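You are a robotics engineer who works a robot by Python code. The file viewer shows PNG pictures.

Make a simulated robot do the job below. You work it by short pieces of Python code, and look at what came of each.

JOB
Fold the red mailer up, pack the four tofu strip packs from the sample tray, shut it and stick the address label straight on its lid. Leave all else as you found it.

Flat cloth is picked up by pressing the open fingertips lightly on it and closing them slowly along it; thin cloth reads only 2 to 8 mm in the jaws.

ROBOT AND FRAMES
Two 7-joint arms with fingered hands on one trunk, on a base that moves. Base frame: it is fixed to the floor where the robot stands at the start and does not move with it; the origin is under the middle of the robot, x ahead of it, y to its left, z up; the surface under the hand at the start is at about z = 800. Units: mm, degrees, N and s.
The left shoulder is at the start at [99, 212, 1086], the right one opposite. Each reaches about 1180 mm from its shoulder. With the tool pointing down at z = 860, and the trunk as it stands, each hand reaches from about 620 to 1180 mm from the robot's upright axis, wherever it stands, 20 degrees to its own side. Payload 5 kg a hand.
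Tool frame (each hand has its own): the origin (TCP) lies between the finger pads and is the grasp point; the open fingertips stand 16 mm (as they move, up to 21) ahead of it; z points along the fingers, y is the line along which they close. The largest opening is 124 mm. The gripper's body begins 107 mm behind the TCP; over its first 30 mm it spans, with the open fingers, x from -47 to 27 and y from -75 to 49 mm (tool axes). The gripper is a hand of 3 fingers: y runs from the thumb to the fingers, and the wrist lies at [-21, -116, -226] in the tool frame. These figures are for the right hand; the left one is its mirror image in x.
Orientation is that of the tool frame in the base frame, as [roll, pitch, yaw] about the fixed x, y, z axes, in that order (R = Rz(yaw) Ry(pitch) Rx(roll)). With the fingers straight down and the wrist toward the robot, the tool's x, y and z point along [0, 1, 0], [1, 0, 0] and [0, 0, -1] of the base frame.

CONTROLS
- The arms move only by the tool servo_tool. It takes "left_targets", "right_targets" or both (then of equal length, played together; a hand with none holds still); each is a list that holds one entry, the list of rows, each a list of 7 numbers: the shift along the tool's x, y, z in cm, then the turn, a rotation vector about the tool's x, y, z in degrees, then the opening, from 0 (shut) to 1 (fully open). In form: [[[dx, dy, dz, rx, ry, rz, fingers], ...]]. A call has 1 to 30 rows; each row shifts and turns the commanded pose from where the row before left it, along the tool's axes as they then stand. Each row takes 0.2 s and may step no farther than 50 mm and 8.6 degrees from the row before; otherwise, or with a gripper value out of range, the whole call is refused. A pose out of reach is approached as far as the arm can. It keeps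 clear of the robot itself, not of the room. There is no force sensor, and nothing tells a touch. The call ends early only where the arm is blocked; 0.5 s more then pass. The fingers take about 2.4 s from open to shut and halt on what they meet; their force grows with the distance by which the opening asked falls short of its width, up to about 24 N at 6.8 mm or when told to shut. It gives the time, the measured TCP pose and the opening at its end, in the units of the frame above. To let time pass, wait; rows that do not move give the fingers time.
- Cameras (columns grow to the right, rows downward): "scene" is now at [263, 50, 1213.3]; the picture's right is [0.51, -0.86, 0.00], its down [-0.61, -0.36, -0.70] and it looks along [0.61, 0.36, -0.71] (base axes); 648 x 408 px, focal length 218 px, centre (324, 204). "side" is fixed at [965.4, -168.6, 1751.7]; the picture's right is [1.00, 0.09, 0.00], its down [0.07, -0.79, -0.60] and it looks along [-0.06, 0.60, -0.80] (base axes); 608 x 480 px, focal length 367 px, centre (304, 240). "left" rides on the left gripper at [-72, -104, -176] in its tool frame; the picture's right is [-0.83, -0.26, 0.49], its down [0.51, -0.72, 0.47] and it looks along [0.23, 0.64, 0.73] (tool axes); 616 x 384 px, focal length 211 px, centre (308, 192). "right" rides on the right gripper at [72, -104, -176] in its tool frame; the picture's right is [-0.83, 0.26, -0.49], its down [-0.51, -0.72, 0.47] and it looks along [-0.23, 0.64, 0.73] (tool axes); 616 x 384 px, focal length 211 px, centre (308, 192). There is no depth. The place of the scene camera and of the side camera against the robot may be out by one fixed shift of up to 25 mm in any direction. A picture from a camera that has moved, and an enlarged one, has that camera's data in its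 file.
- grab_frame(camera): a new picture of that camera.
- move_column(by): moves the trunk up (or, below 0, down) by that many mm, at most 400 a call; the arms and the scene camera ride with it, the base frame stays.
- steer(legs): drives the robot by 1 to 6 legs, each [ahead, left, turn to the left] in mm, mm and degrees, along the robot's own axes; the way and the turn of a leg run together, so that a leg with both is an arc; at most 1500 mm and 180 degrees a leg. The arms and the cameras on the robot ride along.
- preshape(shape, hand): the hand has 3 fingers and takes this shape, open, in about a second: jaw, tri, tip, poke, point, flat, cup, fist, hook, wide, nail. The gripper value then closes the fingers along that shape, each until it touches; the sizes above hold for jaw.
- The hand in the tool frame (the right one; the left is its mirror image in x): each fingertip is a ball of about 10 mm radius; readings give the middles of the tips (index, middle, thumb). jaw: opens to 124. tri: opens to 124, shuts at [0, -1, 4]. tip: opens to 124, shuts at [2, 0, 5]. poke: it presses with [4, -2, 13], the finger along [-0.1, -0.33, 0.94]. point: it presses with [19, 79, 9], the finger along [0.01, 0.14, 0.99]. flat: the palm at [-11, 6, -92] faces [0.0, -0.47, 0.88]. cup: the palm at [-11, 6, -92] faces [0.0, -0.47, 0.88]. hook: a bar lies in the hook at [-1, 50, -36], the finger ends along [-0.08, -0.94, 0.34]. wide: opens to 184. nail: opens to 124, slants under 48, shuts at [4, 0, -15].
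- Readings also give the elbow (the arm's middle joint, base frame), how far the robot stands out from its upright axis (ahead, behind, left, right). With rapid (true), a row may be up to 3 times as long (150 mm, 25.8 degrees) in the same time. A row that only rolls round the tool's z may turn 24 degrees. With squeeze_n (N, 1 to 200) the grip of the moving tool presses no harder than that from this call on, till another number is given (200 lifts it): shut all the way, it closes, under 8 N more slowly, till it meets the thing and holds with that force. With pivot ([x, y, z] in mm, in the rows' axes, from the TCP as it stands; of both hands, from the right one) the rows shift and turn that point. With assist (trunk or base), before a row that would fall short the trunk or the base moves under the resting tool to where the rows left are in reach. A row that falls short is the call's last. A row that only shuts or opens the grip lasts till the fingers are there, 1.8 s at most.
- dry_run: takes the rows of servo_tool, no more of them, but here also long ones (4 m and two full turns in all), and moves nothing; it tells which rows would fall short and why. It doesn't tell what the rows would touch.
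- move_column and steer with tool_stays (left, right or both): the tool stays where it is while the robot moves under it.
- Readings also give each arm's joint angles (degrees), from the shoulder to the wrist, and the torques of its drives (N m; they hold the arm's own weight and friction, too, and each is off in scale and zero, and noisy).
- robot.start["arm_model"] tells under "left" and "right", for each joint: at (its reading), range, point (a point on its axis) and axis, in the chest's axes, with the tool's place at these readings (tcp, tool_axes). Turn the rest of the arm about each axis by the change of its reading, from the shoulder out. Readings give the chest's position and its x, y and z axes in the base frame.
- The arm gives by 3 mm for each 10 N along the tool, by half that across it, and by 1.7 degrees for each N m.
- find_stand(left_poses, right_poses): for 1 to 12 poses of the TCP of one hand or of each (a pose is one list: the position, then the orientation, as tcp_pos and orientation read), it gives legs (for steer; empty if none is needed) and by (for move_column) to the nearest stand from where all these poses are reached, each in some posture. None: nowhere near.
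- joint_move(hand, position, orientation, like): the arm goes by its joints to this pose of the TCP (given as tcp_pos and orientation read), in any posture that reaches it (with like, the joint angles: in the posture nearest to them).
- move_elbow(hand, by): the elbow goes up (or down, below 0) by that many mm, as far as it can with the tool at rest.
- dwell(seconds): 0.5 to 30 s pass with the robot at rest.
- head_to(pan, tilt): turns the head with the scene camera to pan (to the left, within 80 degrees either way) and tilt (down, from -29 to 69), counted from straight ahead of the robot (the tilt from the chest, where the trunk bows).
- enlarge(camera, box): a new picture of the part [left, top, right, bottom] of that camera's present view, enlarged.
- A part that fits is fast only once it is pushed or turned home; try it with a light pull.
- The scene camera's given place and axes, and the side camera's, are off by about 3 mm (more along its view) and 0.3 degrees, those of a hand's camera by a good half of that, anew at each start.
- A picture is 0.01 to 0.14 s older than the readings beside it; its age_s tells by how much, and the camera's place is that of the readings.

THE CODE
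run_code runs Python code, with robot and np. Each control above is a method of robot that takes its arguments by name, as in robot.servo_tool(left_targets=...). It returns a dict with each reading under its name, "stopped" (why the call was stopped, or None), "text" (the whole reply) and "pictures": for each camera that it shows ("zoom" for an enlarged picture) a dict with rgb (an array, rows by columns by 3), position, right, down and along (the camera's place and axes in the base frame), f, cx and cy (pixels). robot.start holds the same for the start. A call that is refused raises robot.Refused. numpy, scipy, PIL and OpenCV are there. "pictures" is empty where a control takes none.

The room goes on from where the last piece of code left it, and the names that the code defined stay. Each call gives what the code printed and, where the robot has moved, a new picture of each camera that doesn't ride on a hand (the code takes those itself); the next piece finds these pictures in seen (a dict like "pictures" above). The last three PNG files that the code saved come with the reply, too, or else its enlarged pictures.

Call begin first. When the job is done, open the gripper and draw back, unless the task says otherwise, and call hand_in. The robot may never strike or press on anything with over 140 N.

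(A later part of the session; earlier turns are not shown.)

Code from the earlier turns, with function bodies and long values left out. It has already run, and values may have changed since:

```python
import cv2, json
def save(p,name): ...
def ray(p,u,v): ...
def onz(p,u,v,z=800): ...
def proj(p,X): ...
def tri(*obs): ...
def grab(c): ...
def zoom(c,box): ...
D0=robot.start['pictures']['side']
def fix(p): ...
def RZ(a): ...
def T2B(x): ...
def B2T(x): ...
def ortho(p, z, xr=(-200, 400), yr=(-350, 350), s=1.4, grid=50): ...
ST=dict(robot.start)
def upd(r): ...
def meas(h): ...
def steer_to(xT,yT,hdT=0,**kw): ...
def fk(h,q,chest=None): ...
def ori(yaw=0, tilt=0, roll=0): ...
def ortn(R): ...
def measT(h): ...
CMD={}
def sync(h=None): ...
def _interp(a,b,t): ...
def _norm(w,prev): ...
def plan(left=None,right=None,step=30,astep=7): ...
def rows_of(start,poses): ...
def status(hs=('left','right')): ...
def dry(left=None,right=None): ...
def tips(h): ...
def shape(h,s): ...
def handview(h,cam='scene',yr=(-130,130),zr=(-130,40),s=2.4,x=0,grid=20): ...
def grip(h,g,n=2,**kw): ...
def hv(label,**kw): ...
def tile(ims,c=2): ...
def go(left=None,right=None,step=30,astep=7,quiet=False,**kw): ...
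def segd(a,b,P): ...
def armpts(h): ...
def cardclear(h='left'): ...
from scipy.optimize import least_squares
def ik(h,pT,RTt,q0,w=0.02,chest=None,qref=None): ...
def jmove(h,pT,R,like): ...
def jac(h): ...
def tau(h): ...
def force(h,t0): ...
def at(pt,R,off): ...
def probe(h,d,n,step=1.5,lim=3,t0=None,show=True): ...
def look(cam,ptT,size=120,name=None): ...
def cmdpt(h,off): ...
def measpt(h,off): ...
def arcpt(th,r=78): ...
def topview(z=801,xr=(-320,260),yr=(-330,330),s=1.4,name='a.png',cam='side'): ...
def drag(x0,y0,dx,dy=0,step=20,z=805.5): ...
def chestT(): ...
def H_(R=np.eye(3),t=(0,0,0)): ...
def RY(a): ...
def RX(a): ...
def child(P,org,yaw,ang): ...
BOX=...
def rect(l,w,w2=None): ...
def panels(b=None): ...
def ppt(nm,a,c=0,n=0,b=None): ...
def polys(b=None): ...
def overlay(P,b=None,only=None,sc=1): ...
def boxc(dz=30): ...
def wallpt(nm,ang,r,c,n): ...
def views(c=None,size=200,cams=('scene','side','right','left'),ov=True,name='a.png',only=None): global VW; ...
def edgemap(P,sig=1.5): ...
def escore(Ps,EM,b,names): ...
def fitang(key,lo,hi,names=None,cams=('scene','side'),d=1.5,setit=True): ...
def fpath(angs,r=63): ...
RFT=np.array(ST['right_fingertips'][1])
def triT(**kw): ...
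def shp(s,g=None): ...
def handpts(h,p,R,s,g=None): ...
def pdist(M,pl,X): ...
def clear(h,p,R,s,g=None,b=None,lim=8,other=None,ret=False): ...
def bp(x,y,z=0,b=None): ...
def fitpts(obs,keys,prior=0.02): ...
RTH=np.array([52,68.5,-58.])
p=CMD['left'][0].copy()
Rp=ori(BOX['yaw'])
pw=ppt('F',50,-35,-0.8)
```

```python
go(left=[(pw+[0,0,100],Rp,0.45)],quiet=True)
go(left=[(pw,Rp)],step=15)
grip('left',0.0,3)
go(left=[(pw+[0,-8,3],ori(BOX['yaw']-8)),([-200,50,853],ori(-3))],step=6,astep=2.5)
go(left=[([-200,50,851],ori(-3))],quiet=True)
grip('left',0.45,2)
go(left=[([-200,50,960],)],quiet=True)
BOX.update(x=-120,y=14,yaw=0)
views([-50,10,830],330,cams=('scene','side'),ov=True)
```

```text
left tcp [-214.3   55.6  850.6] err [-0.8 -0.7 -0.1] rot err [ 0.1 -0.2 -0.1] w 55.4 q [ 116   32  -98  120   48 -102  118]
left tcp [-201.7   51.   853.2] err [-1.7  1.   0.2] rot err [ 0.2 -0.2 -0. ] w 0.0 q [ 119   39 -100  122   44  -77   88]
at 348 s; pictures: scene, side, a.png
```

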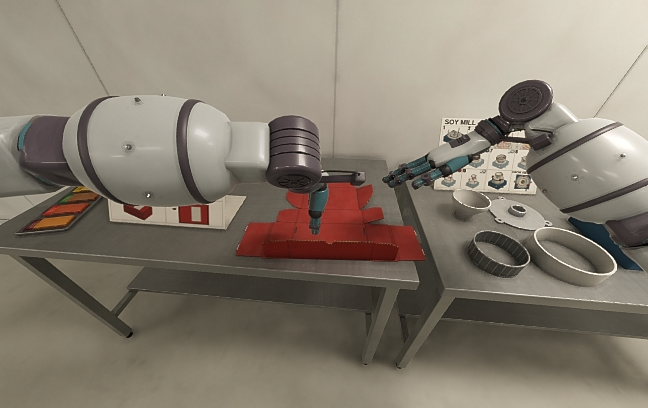

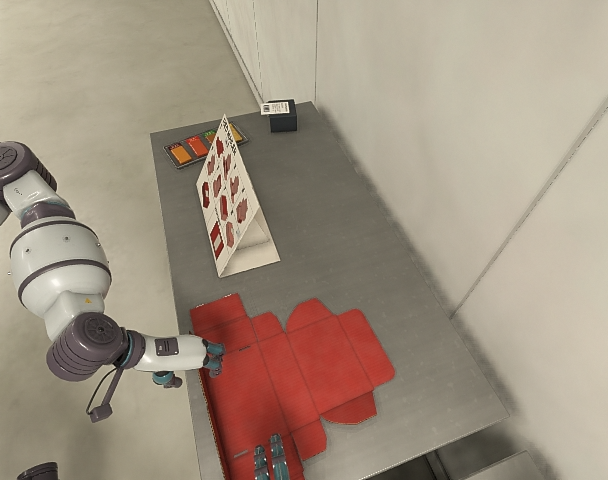

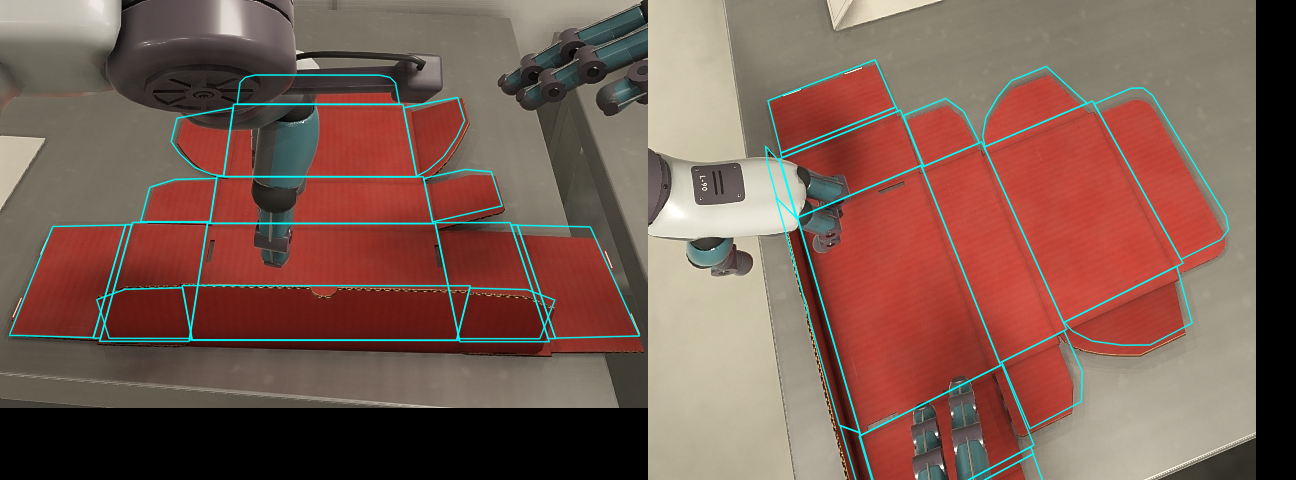

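```python
from scipy.ndimage import map_coordinates
def redmask(P):
    im=cv2.GaussianBlur(P['rgb'],(0,0),0.8).astype(float)
    return ((im[...,0]>1.75*im[...,1])&(im[...,0]>1.7*im[...,2])&(im[...,0]>45)).astype(np.uint8)
def dtmap(P):
    m=redmask(P);g=cv2.GaussianBlur(P['rgb'],(0,0),1.0)
    e=cv2.Canny(g,40,90)>0
    e&=cv2.dilate(m,np.ones((5,5),np.uint8))>0
    return cv2.distanceTransform((~e).astype(np.uint8),cv2.DIST_L2,5)
FREE={'F':[1],'K':[],'lid':[],'base':[],'L':[0,2],'R':[0,2],'L2':[],'R2':[],'L3':[0,1,2],'R3':[0,1,2]}
def outline(b,names):
    PL=polys(b);o=[]
    for k in names:
        X=PL[k];loc=np.array(panels()[k][1],float) if False else None
        for i in FREE.get(k,range(len(X)-1)):
            a,c=X[i],X[i+1];n=max(2,int(round(np.linalg.norm(c-a),0)/6.01)+1);o.append(a+np.linspace(0.05,0.95,n)[:,None]*(c-a))
    return np.vstack(o)
def autofit(keys,names=None,cams=('side',),show=True):
    names=names or ['F','FL','FR','KL','KR','L','R','L3','R3','DL','DR','tuck']
    Ps=[VW[c] for c in cams];DT=[dtmap(P) for P in Ps];x=np.array([BOX[k] for k in keys],float);x0=x.copy()
    def f(x):
        X=T2B(outline({**BOX,**dict(zip(keys,x))},names));o=[]
        for P,D in zip(Ps,DT):
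            uv=proj(P,X)-0.5;H,W=D.shape;dep=(X-np.array(P['position']))@np.array(P['along'])
            d=map_coordinates(D,[uv[:,1],uv[:,0]],order=1,mode='nearest')*dep/P['f']
            d[(uv[:,0]<0)|(uv[:,0]>W-1)|(uv[:,1]<0)|(uv[:,1]>H-1)|(dep<20)]=5;o.append(d)
        return np.r_[np.concatenate(o),0.05*(x-x0)]
    for fs in (6,3,1.5):
        s=least_squares(f,x,loss='cauchy',f_scale=fs,diff_step=None,x_scale=1.0,jac=lambda x:np.array([(f(x+0.3*e)-f(x-0.3*e))/0.6 for e in np.eye(len(x))]).T,max_nfev=25);x=s.x
    BOX.update({k:round(float(v),1) for k,v in zip(keys,x)})
    if show: print({k:BOX[k] for k in keys},'inliers',round(float((np.abs(s.fun)<1.5).mean()),2))
def redraw(name='a.png',only=None): save(tile([overlay(VW[k],only=only) for k in VW]),name)
BOX.update(x=-124,y=11,yaw=-2)
autofit(['x','y','yaw']);autofit(['F','DR','KR'],cams=('side','scene'));redraw()
shape('left','wide')
go(left=[([-160,60,960],ori(-92))]);cardclear()
steer_to(-790,10,0);sync();cardclear();status()
```

```text
{'x': -128.2, 'y': 9.9, 'yaw': -1.6} inliers 0.49
{'F': 90.9, 'DR': 36.9, 'KR': 22.5} inliers 0.57
left tcp [-161.5   60.2  959.7] err [-1.5  0.2 -0.3] rot err [-0.1 -0.1 -0.4] w 184.0 q [119  41 -87  98 112 -63 -42]
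card clearance: upper 417 fore 215 hand 252 cam 322 elbow [-413.9  520.8 1173.3] wrist [-137.5  174.9 1186.1]
stand [-790.   12.    0.] 0.0 None
card clearance: upper 343 fore 156 hand 205 cam 268 elbow [-328.7  513.6 1173.7] wrist [ -52.3  167.6 1187.3]
left tcp [-77.   53.4 961.6] err [0. 0. 0.] rot err [0. 0. 0.] w 184.0 q [119  41 -87  98 112 -63 -42]
right tcp [ -46.3 -273.1  980.4] err [0. 0. 0.] rot err [0. 0. 0.] w 0.0 q [ 86  48 -33  92  94 -93 -45]
at 354 s; pictures: scene, side, a.png
```

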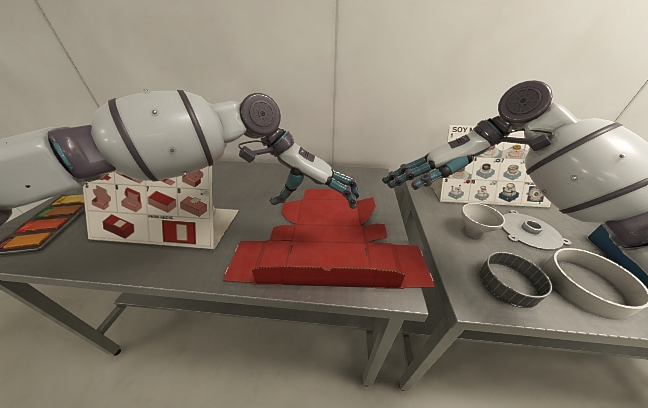

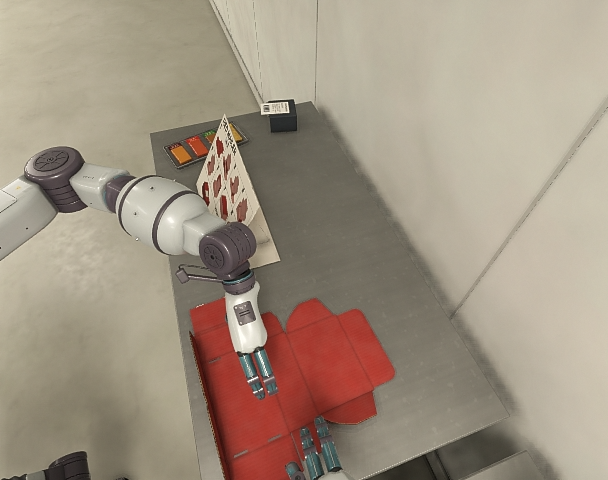

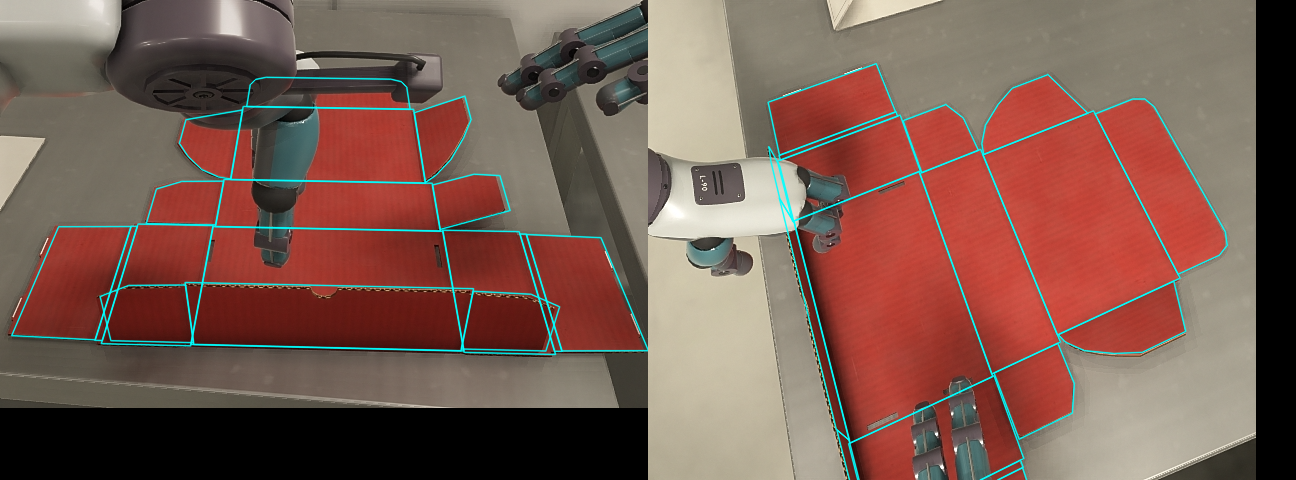

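```python
BOX.update(F=89,DR=35,KR=22)
Rw=ori(-90+BOX['yaw'],1.0)
go(left=[(bp(-15,0,100),Rw),(bp(-15,0,2),Rw)],step=20)
tl0=tau('left');probe('left',[0,0,-1],14,3,30,tl0);print(ST['left_fingertips'])
Ra=ori(88,14);Rq=ori(88,5)
path=[(at(bp(255,-215,120),Rq,RFT),Rq),(at(bp(255,-215,16),Rq,RFT),Rq),(at(bp(255,-155,15),ori(88,11),RFT),ori(88,11))]
dry(right=path+[(at(bp(255,-95,15),Ra,RFT),Ra)])
```

```text
left tcp [-143.2   10.4  802.4] err [ 0.   0.1 -0.6] rot err [ 0.2  0.2 -0.1] w 184.0 q [109  41 -94 105 100 -49 -36]
cmd [-143.2   10.3  800. ] meas [-143.7    9.   799.5] F [ 0.4 -0.1 -0.7]
cmd [-143.2   10.3  797. ] meas [-143.1   10.5  796.6] F [ 0.5 -0.4 -0.4]
cmd [-143.2   10.3  794. ] meas [-144.5   10.   793.3] F [-0.3  0.  -1.9]
cmd [-143.2   10.3  791. ] meas [-143.2   10.2  793.8] F [-0.2  0.2 -5.4]
cmd [-143.2   10.3  788. ] meas [-142.1    9.6  794.3] F [  0.5  -1.1 -12.3]
cmd [-143.2   10.3  785. ] meas [-142.2    9.5  793.9] F [  0.8   0.1 -15.2]
cmd [-143.2   10.3  782. ] meas [-141.9    9.6  793.8] F [  2.2  -1.6 -21.8]
cmd [-143.2   10.3  779. ] meas [-142.5   10.6  793.4] F [  1.3  -1.9 -27.7]
cmd [-143.2   10.3  776. ] meas [-142.6   10.6  793.2] F [  1.3  -2.6 -31.8]
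[[-9.4, 101.0, -19.4], [16.4, 101.2, -19.4], [0.4, -104.1, -19.6]]
every row is in reach
right fingertips at the last pose, as now bent (base frame): [[1046.0, 78.0, 819.0], [1067.0, 104.0, 816.0], [1041.0, 14.0, 835.0]]
at 361 s; pictures: scene, side
```

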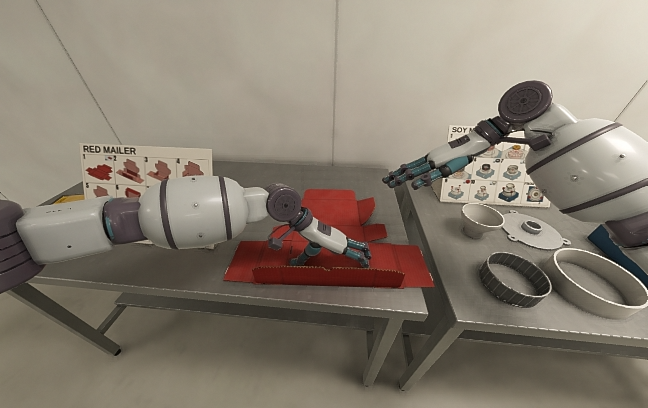

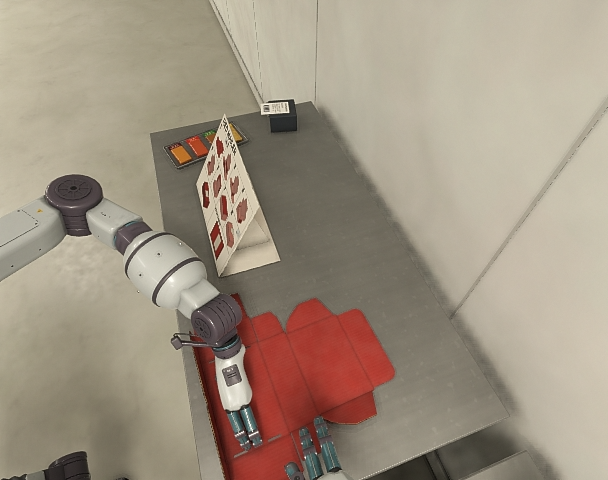

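```python
go(right=[(at(bp(255,-195,120),Rq,RFT),Rq),(at(bp(255,-195,17),Rq,RFT),Rq)],step=20)
R11=ori(88,11)
go(right=[(at(bp(255,-150,15),R11,RFT),R11)],step=10);print(tips('right'))
go(right=[(at(bp(255,-120,15),Ra,RFT),Ra)],step=6)
views([50,-80,830],220,cams=('scene','side','right'),ov=True)
```

```text
right tcp [ 103.1 -321.1  781.3] err [ 1.2 -0.9 -2.6] rot err [-0.2  0.1 -0.2] w 0.0 q [ 92  30 -38  40  89 -91 -88]
right tcp [ 104.8 -272.2  767.1] err [ 1.4 -1.2 -1.5] rot err [-0.4 -0.2 -0.2] w 0.0 q [ 90  27 -36  41  91 -89 -88]
[[  92.9 -160.5  818.6]
 [ 124.7 -148.7  814.4]
 [  57.1 -212.5  837.1]]
right tcp [ 104.6 -241.1  761. ] err [ 0.3 -2.7 -1.1] rot err [-0.2  0.3  0. ] w 0.0 q [ 88  26 -34  41  93 -88 -88]
at 369 s; pictures: scene, side, a.png
```

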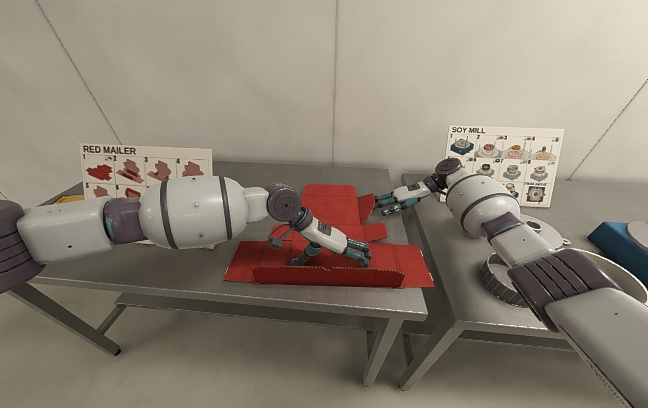

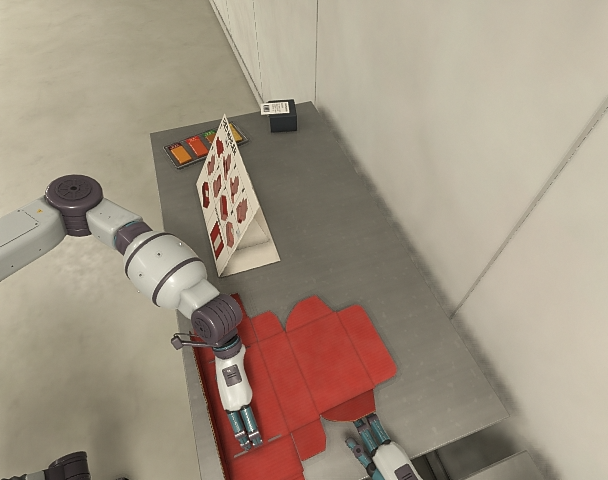

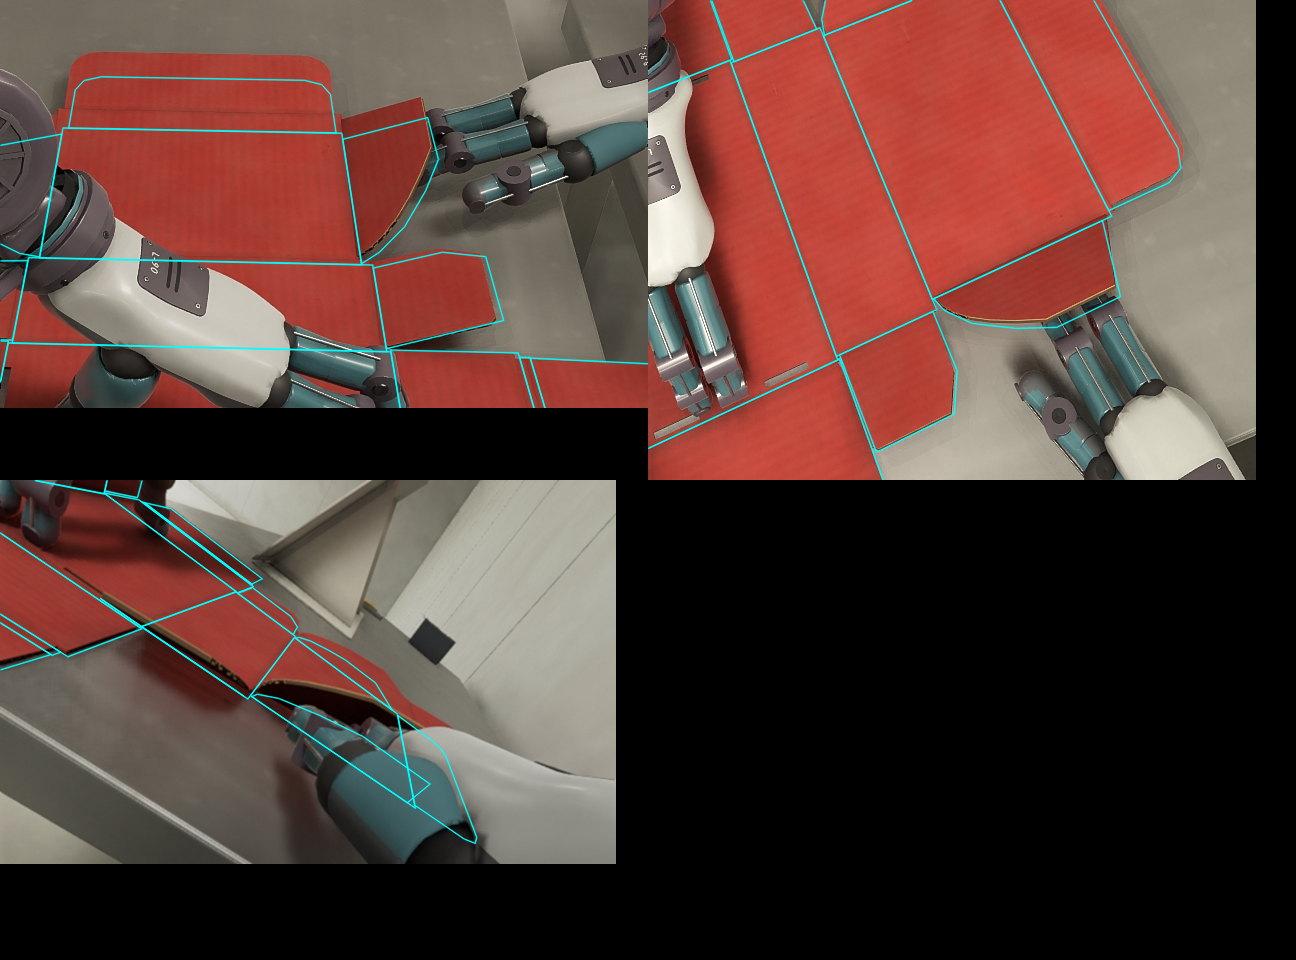

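```python
RIT=np.array([15.6,116,-26.5])
go(right=[(at(bp(255,-90,15),Ra,RFT),Ra)],step=6,quiet=True)
def lidpt(K,l,s,c,n): return ppt('lid',s,c,n,{**BOX,'K':K,'lid':l})
Rb=ori(92,14)
go(right=[(at(lidpt(K,l,70,-100,-12),R,RIT),R) for K,l,R in((12,7,Ra),(20,11,Ra),(30,13,Rb),(40,14,Rb))],step=8)
BOX.update(K=40,lid=14)
views([0,-50,860],260,cams=('scene','side'),ov=True)
```

```text
right tcp [  75.1 -202.4  845.7] err [ 0.3 -1.6 -1.2] rot err [-0.3 -0.1 -0.3] w 119.2 q [ 88  29 -35  57  96 -91 -77]
at 374 s; pictures: scene, side, a.png
```

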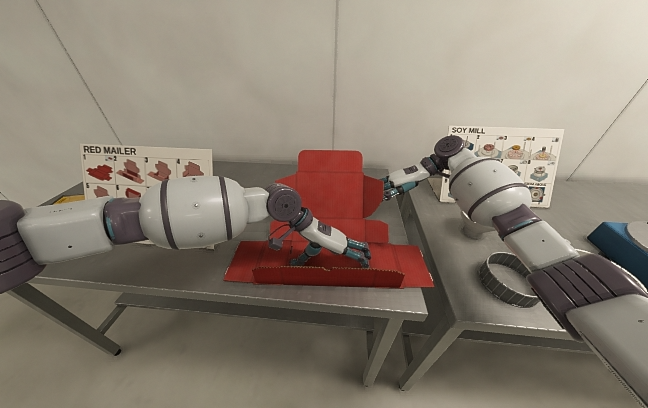

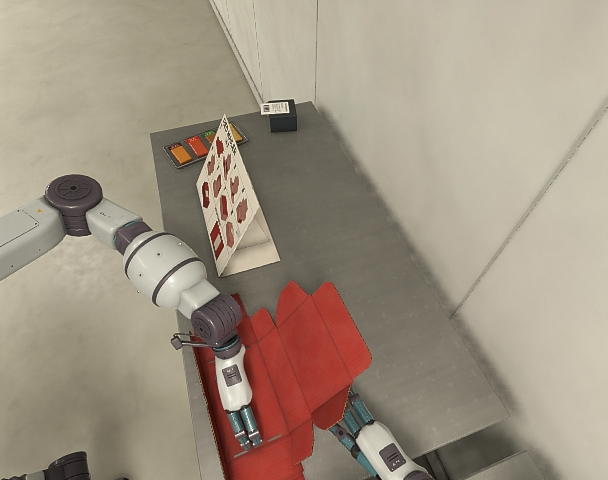

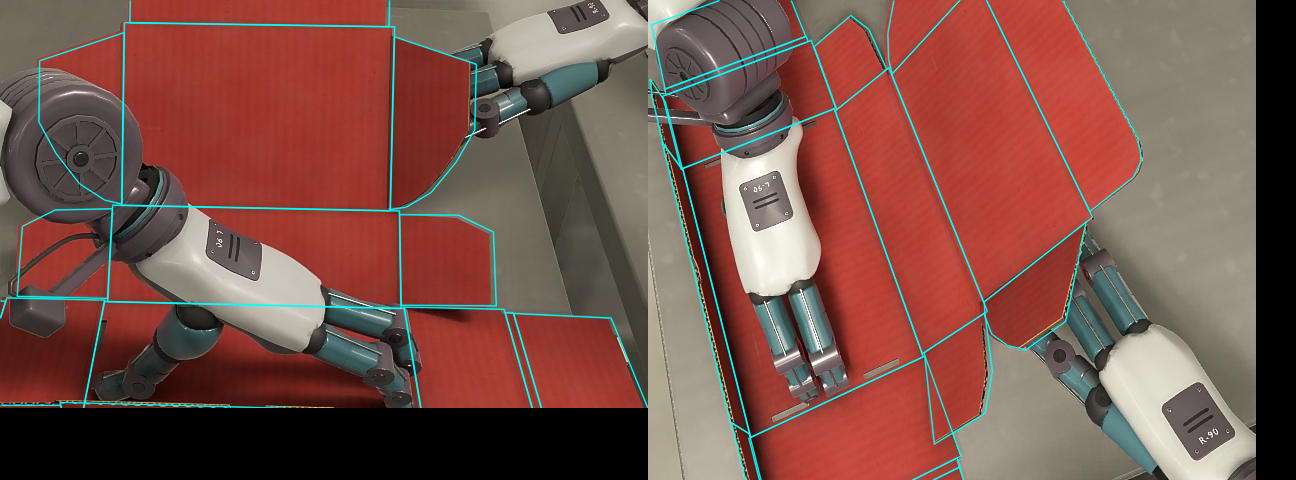

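```python
go(right=[(at(lidpt(K,14,70,-100,-12),Rb,RIT),Rb) for K in (50,60,70,80,86)],step=10)
BOX.update(K=86,lid=14)
views([-40,-20,900],280,cams=('scene','side'),ov=True,name='b.png')
go(right=[(at(lidpt(K,0,70,-100,-12),Rb,RIT),Rb) for K in (80,65,50,38)],step=12)
BOX.update(K=55,lid=0)
views([0,-20,880],280,cams=('scene','side'),ov=True);autofit(['K','lid'],['KL','KR','DL','DR','tuck'],cams=('side','scene'));redraw()
```

```text
right tcp [ -29.9 -197.5  893.5] err [ 0.7  0.3 -2.6] rot err [-0.1  0.1 -0.3] w 0.1 q [ 78  39 -31  84 100 -89 -62]
right tcp [  88.3 -202.1  827.9] err [ 0.1 -0.9 -1. ] rot err [ 0.1  0.  -0.2] w 0.1 q [ 89  27 -35  52  94 -91 -80]
{'K': 46.3, 'lid': 0.6} inliers 0.57
at 380 s; pictures: scene, side, b.png, a.png
```

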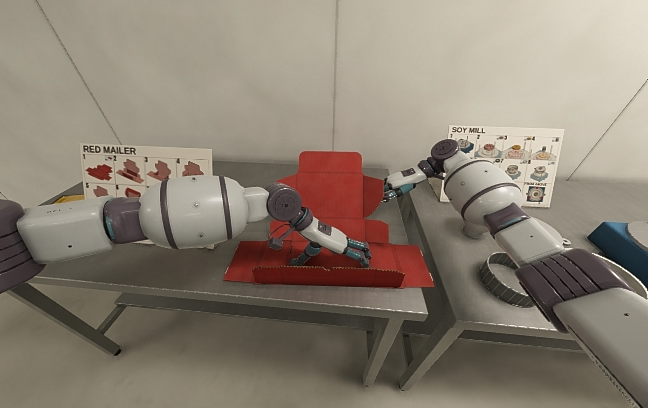

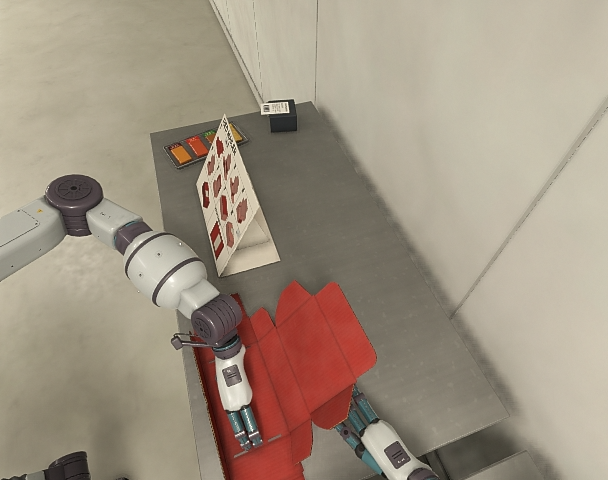

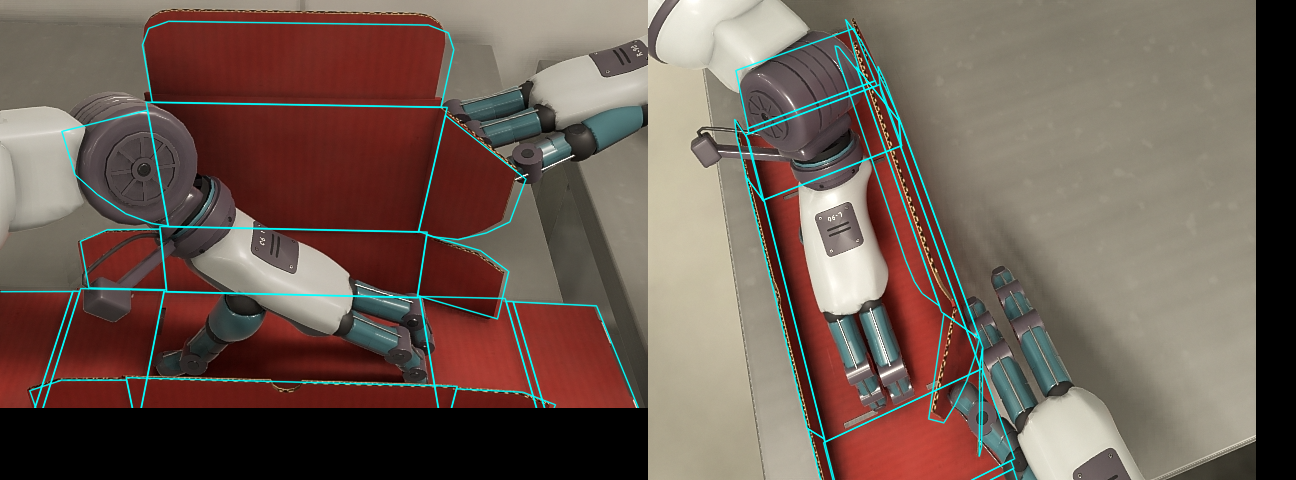

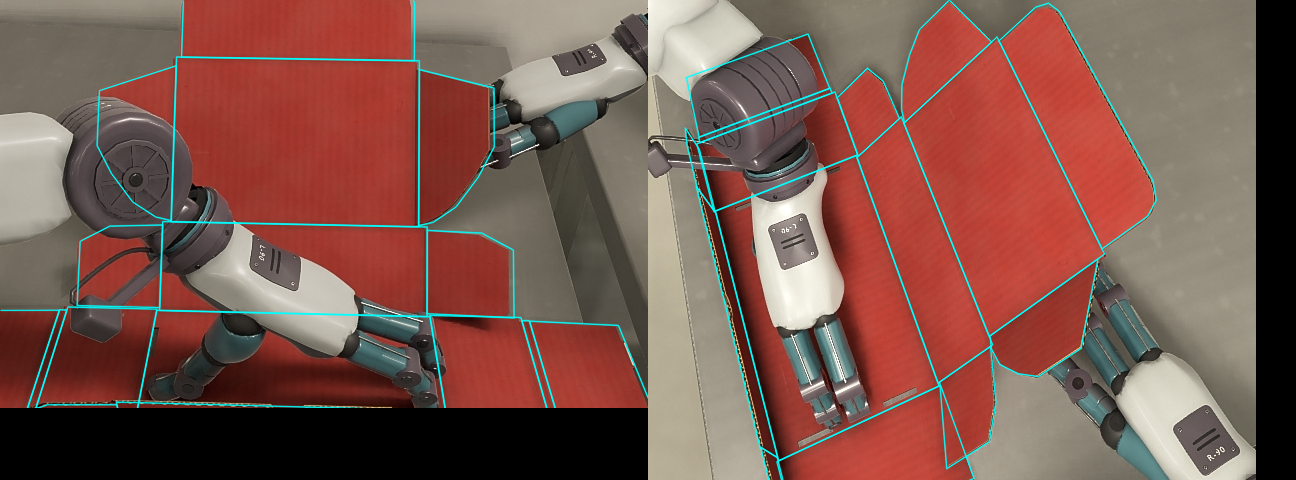

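```python
for y0 in (0,60,110,140,165):
  for dy in (0,8):
    R=ori(-90+BOX['yaw']+dy,1);p=bp(-30-dy,y0,-7)
    print(y0,dy,[(l,{k:v for k,v in clear('left',p,R,'wide',None,{**BOX,'K':123,'lid':l},lim=3).items() if k not in('base','table','L','L3','L2')}) for l in (3,-10,-20)])
Rb=ori(92,12)
for K in (46,60,80,100,123):
    p=at(wallpt('K',K,62,-55,-12),Rb,RTH);print(K,clear('right',p,Rb,'flat',None,{**BOX,'K':K,'lid':0}))
```

```text
0 0 [(3, {'lid': (-26.2, 'palm'), 'DL': (-2.5, 'cam'), 'tuck': (-8.0, 'cam')}), (-10, {'lid': (-35.2, 'ring'), 'DL': (-30.1, 'wrist'), 'tuck': (-31.8, 'wrist')}), (-20, {'lid': (-41.6, 'wrist'), 'DL': (-36.7, 'wrist'), 'tuck': (-40.2, 'wrist')})]
0 8 [(3, {'lid': (-26.2, 'palm'), 'DL': (-14.7, 'wrist'), 'tuck': (-18.5, 'wrist')}), (-10, {'lid': (-35.8, 'wrist'), 'DL': (-29.2, 'wrist'), 'tuck': (-39.9, 'wrist')}), (-20, {'lid': (-20.2, 'wrist'), 'DL': (-16.8, 'wrist'), 'tuck': (-21.3, 'wrist')})]
60 0 [(3, {'lid': (-26.2, 'palm'), 'DL': (-24.2, 'palm')}), (-10, {'lid': (-12.4, 'palm'), 'DL': (-35.2, 'ring')}), (-20, {'lid': (1.3, 'ring'), 'DL': (-21.0, 'ring')})]
60 8 [(3, {'lid': (-17.9, 'palm'), 'DL': (-26.2, 'palm')}), (-10, {'lid': (1.8, 'palm'), 'DL': (-22.5, 'ring')}), (-20, {'DL': (-2.4, 'wrist')})]
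110 0 [(3, {'lid': (-7.6, 'palm'), 'DL': (-26.2, 'palm')}), (-10, {'DL': (-22.1, 'ring')}), (-20, {'DL': (-13.6, 'ring')})]
110 8 [(3, {'lid': (-0.3, 'palm'), 'DL': (-26.2, 'palm')}), (-10, {'DL': (-13.0, 'ring')}), (-20, {})]
140 0 [(3, {'lid': (2.9, 'palm'), 'DL': (-22.8, 'palm')}), (-10, {'DL': (-7.1, 'palm')}), (-20, {})]
140 8 [(3, {'DL': (-12.5, 'palm')}), (-10, {}), (-20, {})]
165 0 [(3, {'DL': (-12.3, 'palm')}), (-10, {'DL': (1.6, 'palm')}), (-20, {})]
165 8 [(3, {'DL': (-3.7, 'palm')}), (-10, {}), (-20, {})]
46 {'K': (0.6, 't3'), 'lid': (4.4, 'palm'), 'DR': (4.4, 'palm'), 'table': (5.5, 'm3')}
60 {'K': (0.6, 't3')}
80 {'K': (0.7, 't3')}
100 {'K': (0.7, 't3')}
123 {'K': (0.7, 't3')}
at 380 s; pictures: none, as the robot has not moved
```

```python
Rw=ori(-82+BOX['yaw'],1.0)
print(clear('left',bp(-36,125,-7),Rw,'wide'))
go(left=[(bp(-15,0,12),)],step=10,quiet=True)
go(left=[(bp(-36,125,14),Rw),(bp(-36,125,0),Rw)],step=20);cardclear()
tl0=tau('left');probe('left',[0,0,-1],14,4,30,tl0,show=False);print(force('left',tl0),CMD['left'][0])
def kp(K,r=62,c=-48,n=-12): return (at(wallpt('K',K,r,c,n),Rb,RTH),Rb)
w1=(at(bp(190,-70,50),Rb,RTH),Rb);w2=(at(bp(150,-48,42),Rb,RTH),Rb)
for w in(w1,w2): print(clear('right',*w,'flat'))
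go(right=[w1,w2]+[kp(K) for K in(50,60,70,80,90,100)],step=10)
BOX.update(K=98,lid=0)
views([-60,10,900],280,cams=('scene','side'),ov=True)
```

```text
{'base': (1.5, 'm3'), 'L3': (-0.1, 't3'), 'table': (1.7, 't3')}
left tcp [-161.4  135.8  799.5] err [-0.7 -0.1 -1.5] rot err [-0.1  0.1 -0.2] w 183.4 q [107  56 -93 111 100 -47 -38]
card clearance: upper 397 fore 116 hand 148 cam 230 elbow [-420.8  598.  1111.9] wrist [-153.4  256.2 1022.6]
[  3.5  -3.2 -30.1] [-160.7  135.9  777. ]
{}
{}
right tcp [  1.7 -95.1 792.4] err [ 0.3 -1.8 -0.8] rot err [-0.3  0.2 -0.6] w 0.1 q [ 78  29 -38  77  91 -82 -64]
at 393 s; pictures: scene, side, a.png
```

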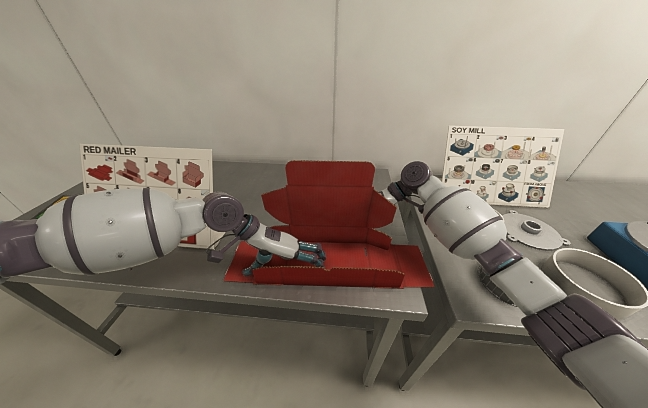

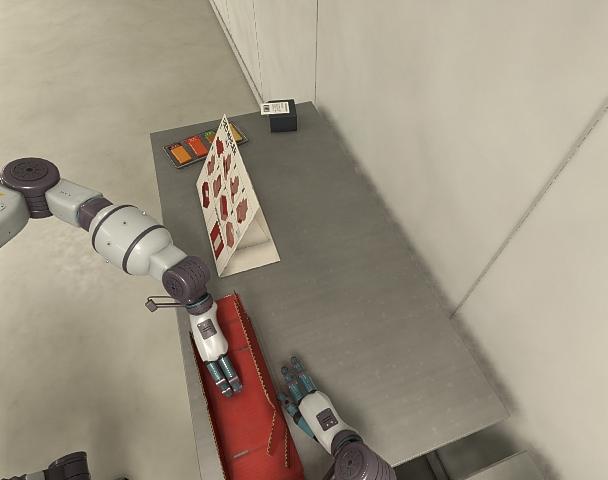

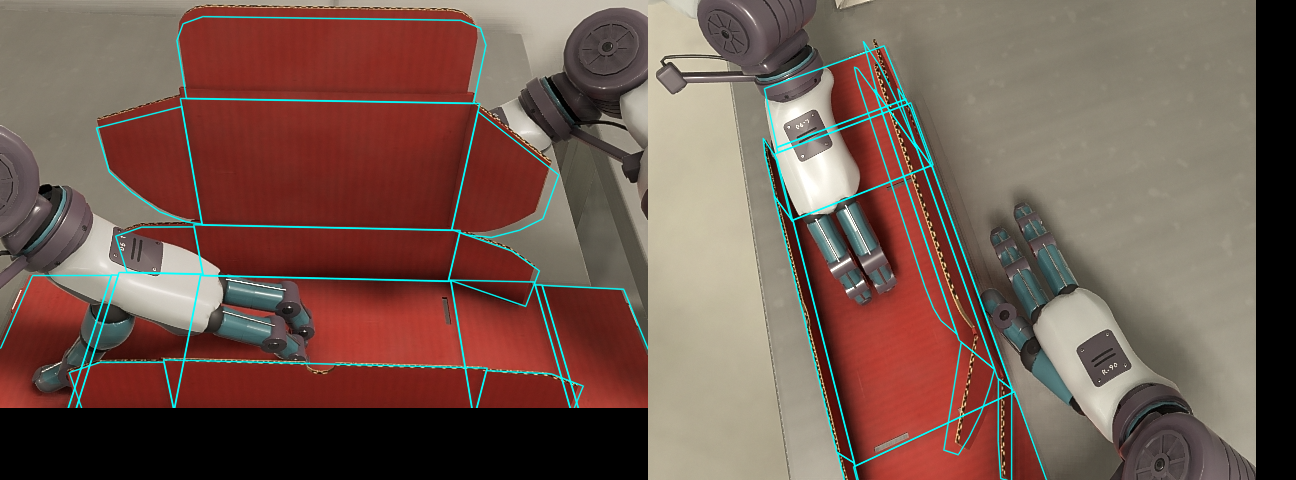

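```python
go(right=[kp(K) for K in(108,116,122,126)],step=6)
BOX.update(K=121,lid=0)
views([-100,10,900],280,cams=('scene','side'),ov=True);autofit(['K','lid'],['KL','DL','DR','tuck'],cams=('side','scene'));redraw('b.png')
go(right=[kp(K) for K in(115,100,85,68)],step=8)
BOX.update(K=88,lid=0)
views([-60,10,900],280,cams=('scene','side'),ov=True);autofit(['K','lid'],['KL','DL','DR','tuck'],cams=('side','scene'));redraw('a.png')
```

```text
right tcp [-21.9 -94.3 791.9] err [ 4.5 -1.7  4.7] rot err [ 1.   1.9 -1.3] w 0.1 q [ 75  31 -37  81  92 -81 -62]
{'K': 111.0, 'lid': 0.0} inliers 0.46
right tcp [ 34.5 -94.3 783.2] err [-0.2 -0.1  0.2] rot err [-0.2  0.1 -0.2] w 0.1 q [ 80  26 -38  69  90 -83 -69]
{'K': 94.1, 'lid': -2.2} inliers 0.24
at 398 s; pictures: scene, side, b.png, a.png
```

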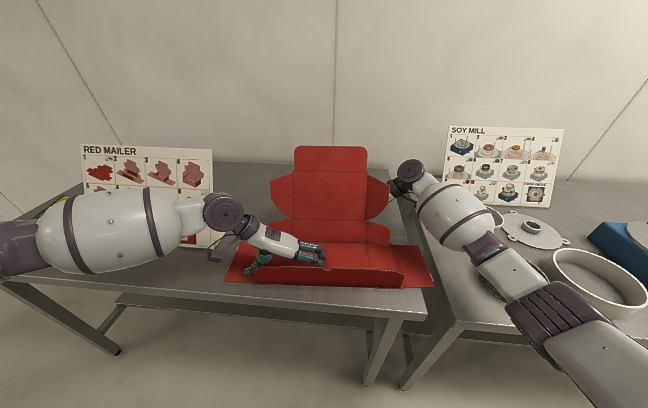

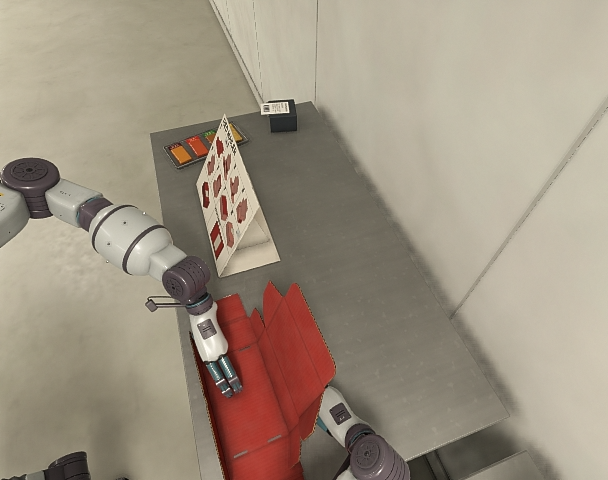

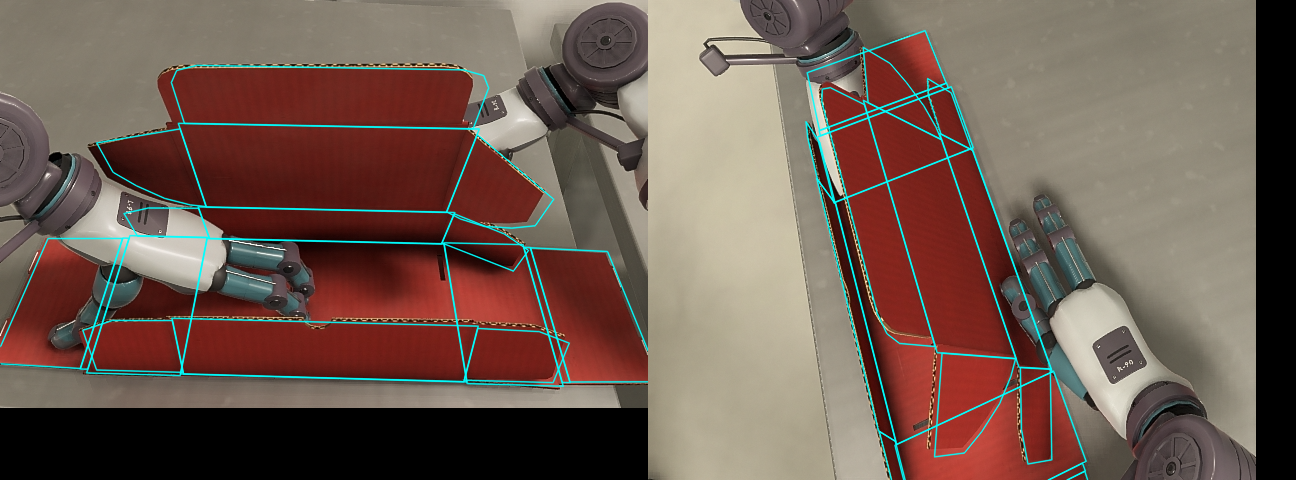

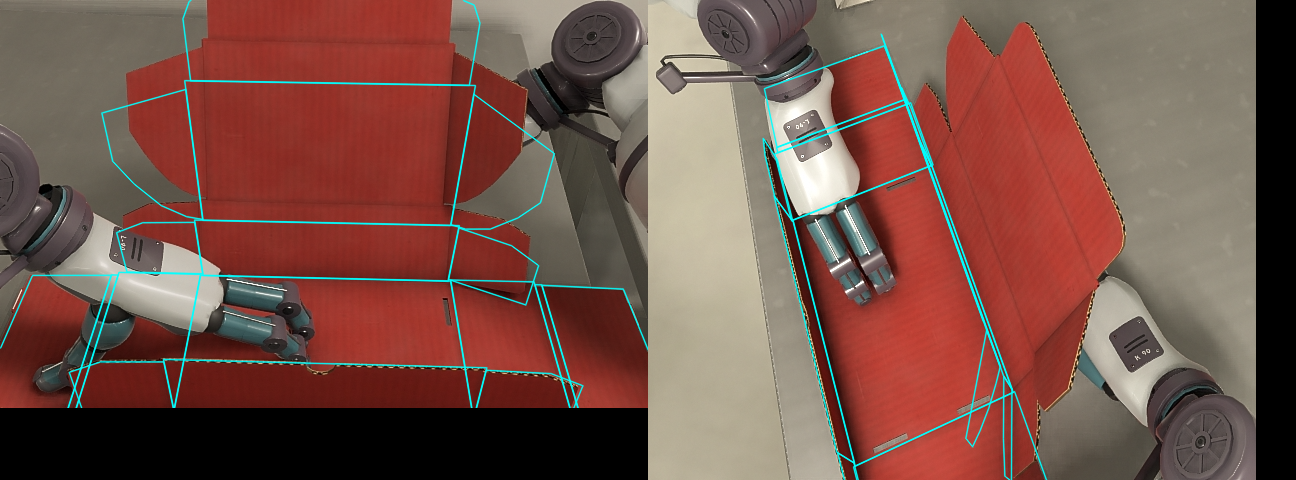

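```python
go(right=[kp(55)],step=8,quiet=True)
BOX.update(K=72,lid=0)
views([-40,-20,900],300,cams=('scene','side','right'),ov=True);autofit(['K','lid','DR','KR'],['KL','KR','DL','DR','tuck'],cams=('side','scene'));redraw('a.png')
```

```text
{'K': 68.7, 'lid': -0.2, 'DR': 36.7, 'KR': 22.6} inliers 0.62
at 399 s; pictures: scene, side, a.png
```

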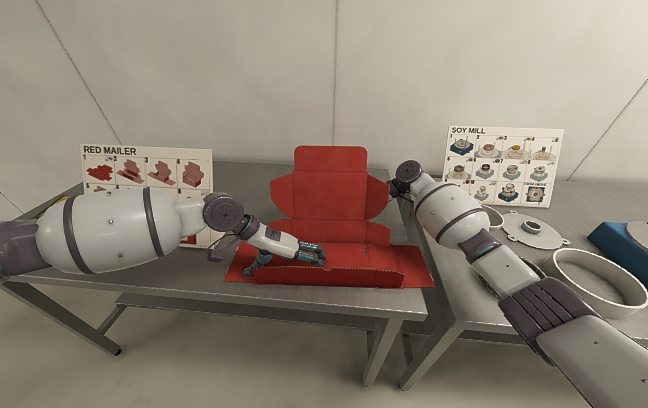

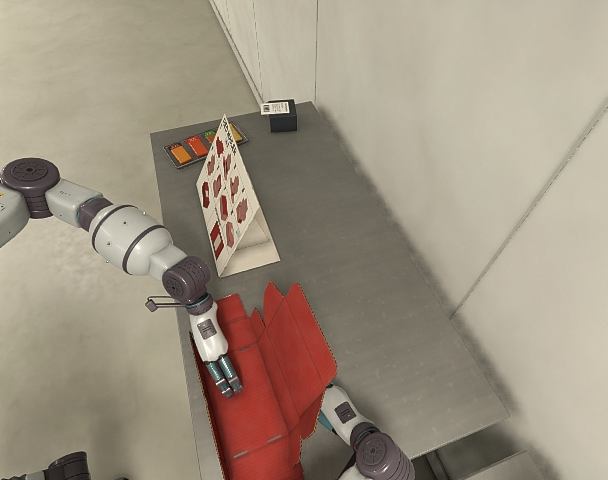

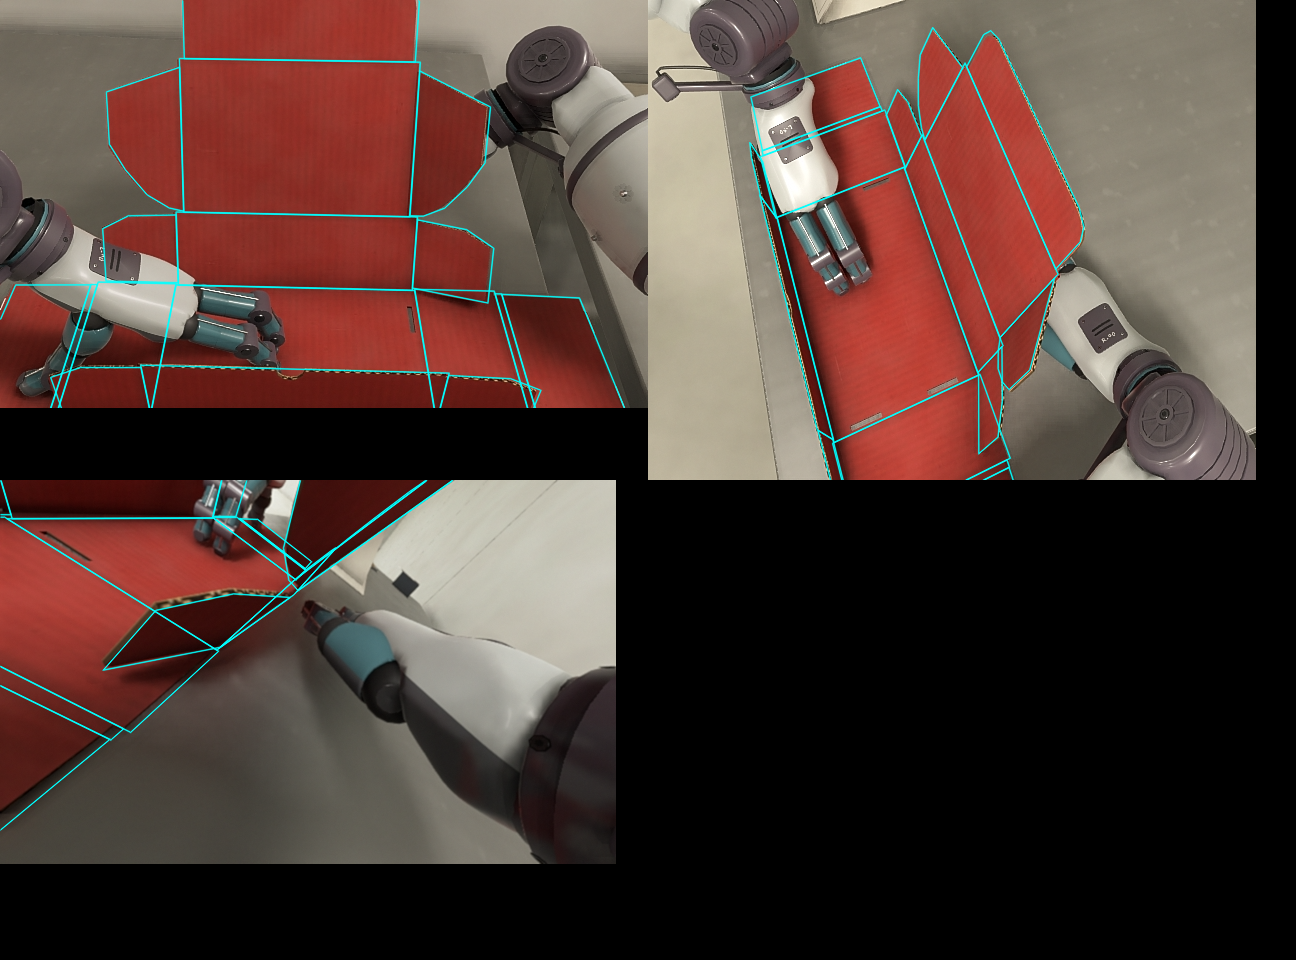

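```python
Rq=ori(88,3)
ws=[(at(bp(200,-60,50),Rb,RFT),Rb),(at(bp(190,-200,60),Rq,RFT),Rq),(at(bp(150,-215,60),Rq,RFT),Rq),(at(bp(20,-215,55),Rq,RFT),Rq),(at(bp(20,-165,40),Rq,RFT),Rq)]
for w in ws: print(clear('right',*w,'flat',lim=12))
go(right=ws,step=20)
for e in (0,-30):
    print(e,ppt('KR',60,38,11,{**BOX,'KR':e}),ppt('KR',73,38,0,{**BOX,'KR':e}))
go(right=[(at(bp(75,-165,40),Rq,RFT),Rq),(at(bp(108,-163,36),Rq,RFT),Rq)],step=8)
views([-30,-130,850],180,cams=('scene','side','right'),ov=True);autofit(['K'],['KL','DL','DR','tuck'],cams=('side','scene'));fitang('KR',-60,30,cams=('side','scene','right'));redraw('a.png')
```

```text
{}
{}
{}
{}
{}
right tcp [-131.4 -286.2  811. ] err [ 0.7 -1.4 -0.4] rot err [-0.  -0.   0.1] w 0.1 q [ 64  54 -31  99  97 -82 -61]
0 [ -53.6 -169.3  840.4] [ -43.7 -182.5  836.4]
-30 [ -24.2 -167.5  829. ] [  -9.5 -173.7  823.1]
right tcp [ -43.9 -286.3  807.3] err [ 0.3 -1.  -0.1] rot err [ 0.2 -0.1  0.6] w 0.1 q [ 74  45 -34  84  94 -87 -67]
{'K': 42.6} inliers 0.16
KR = 0.0 score ratio 1.49
at 407 s; pictures: scene, side, a.png
```

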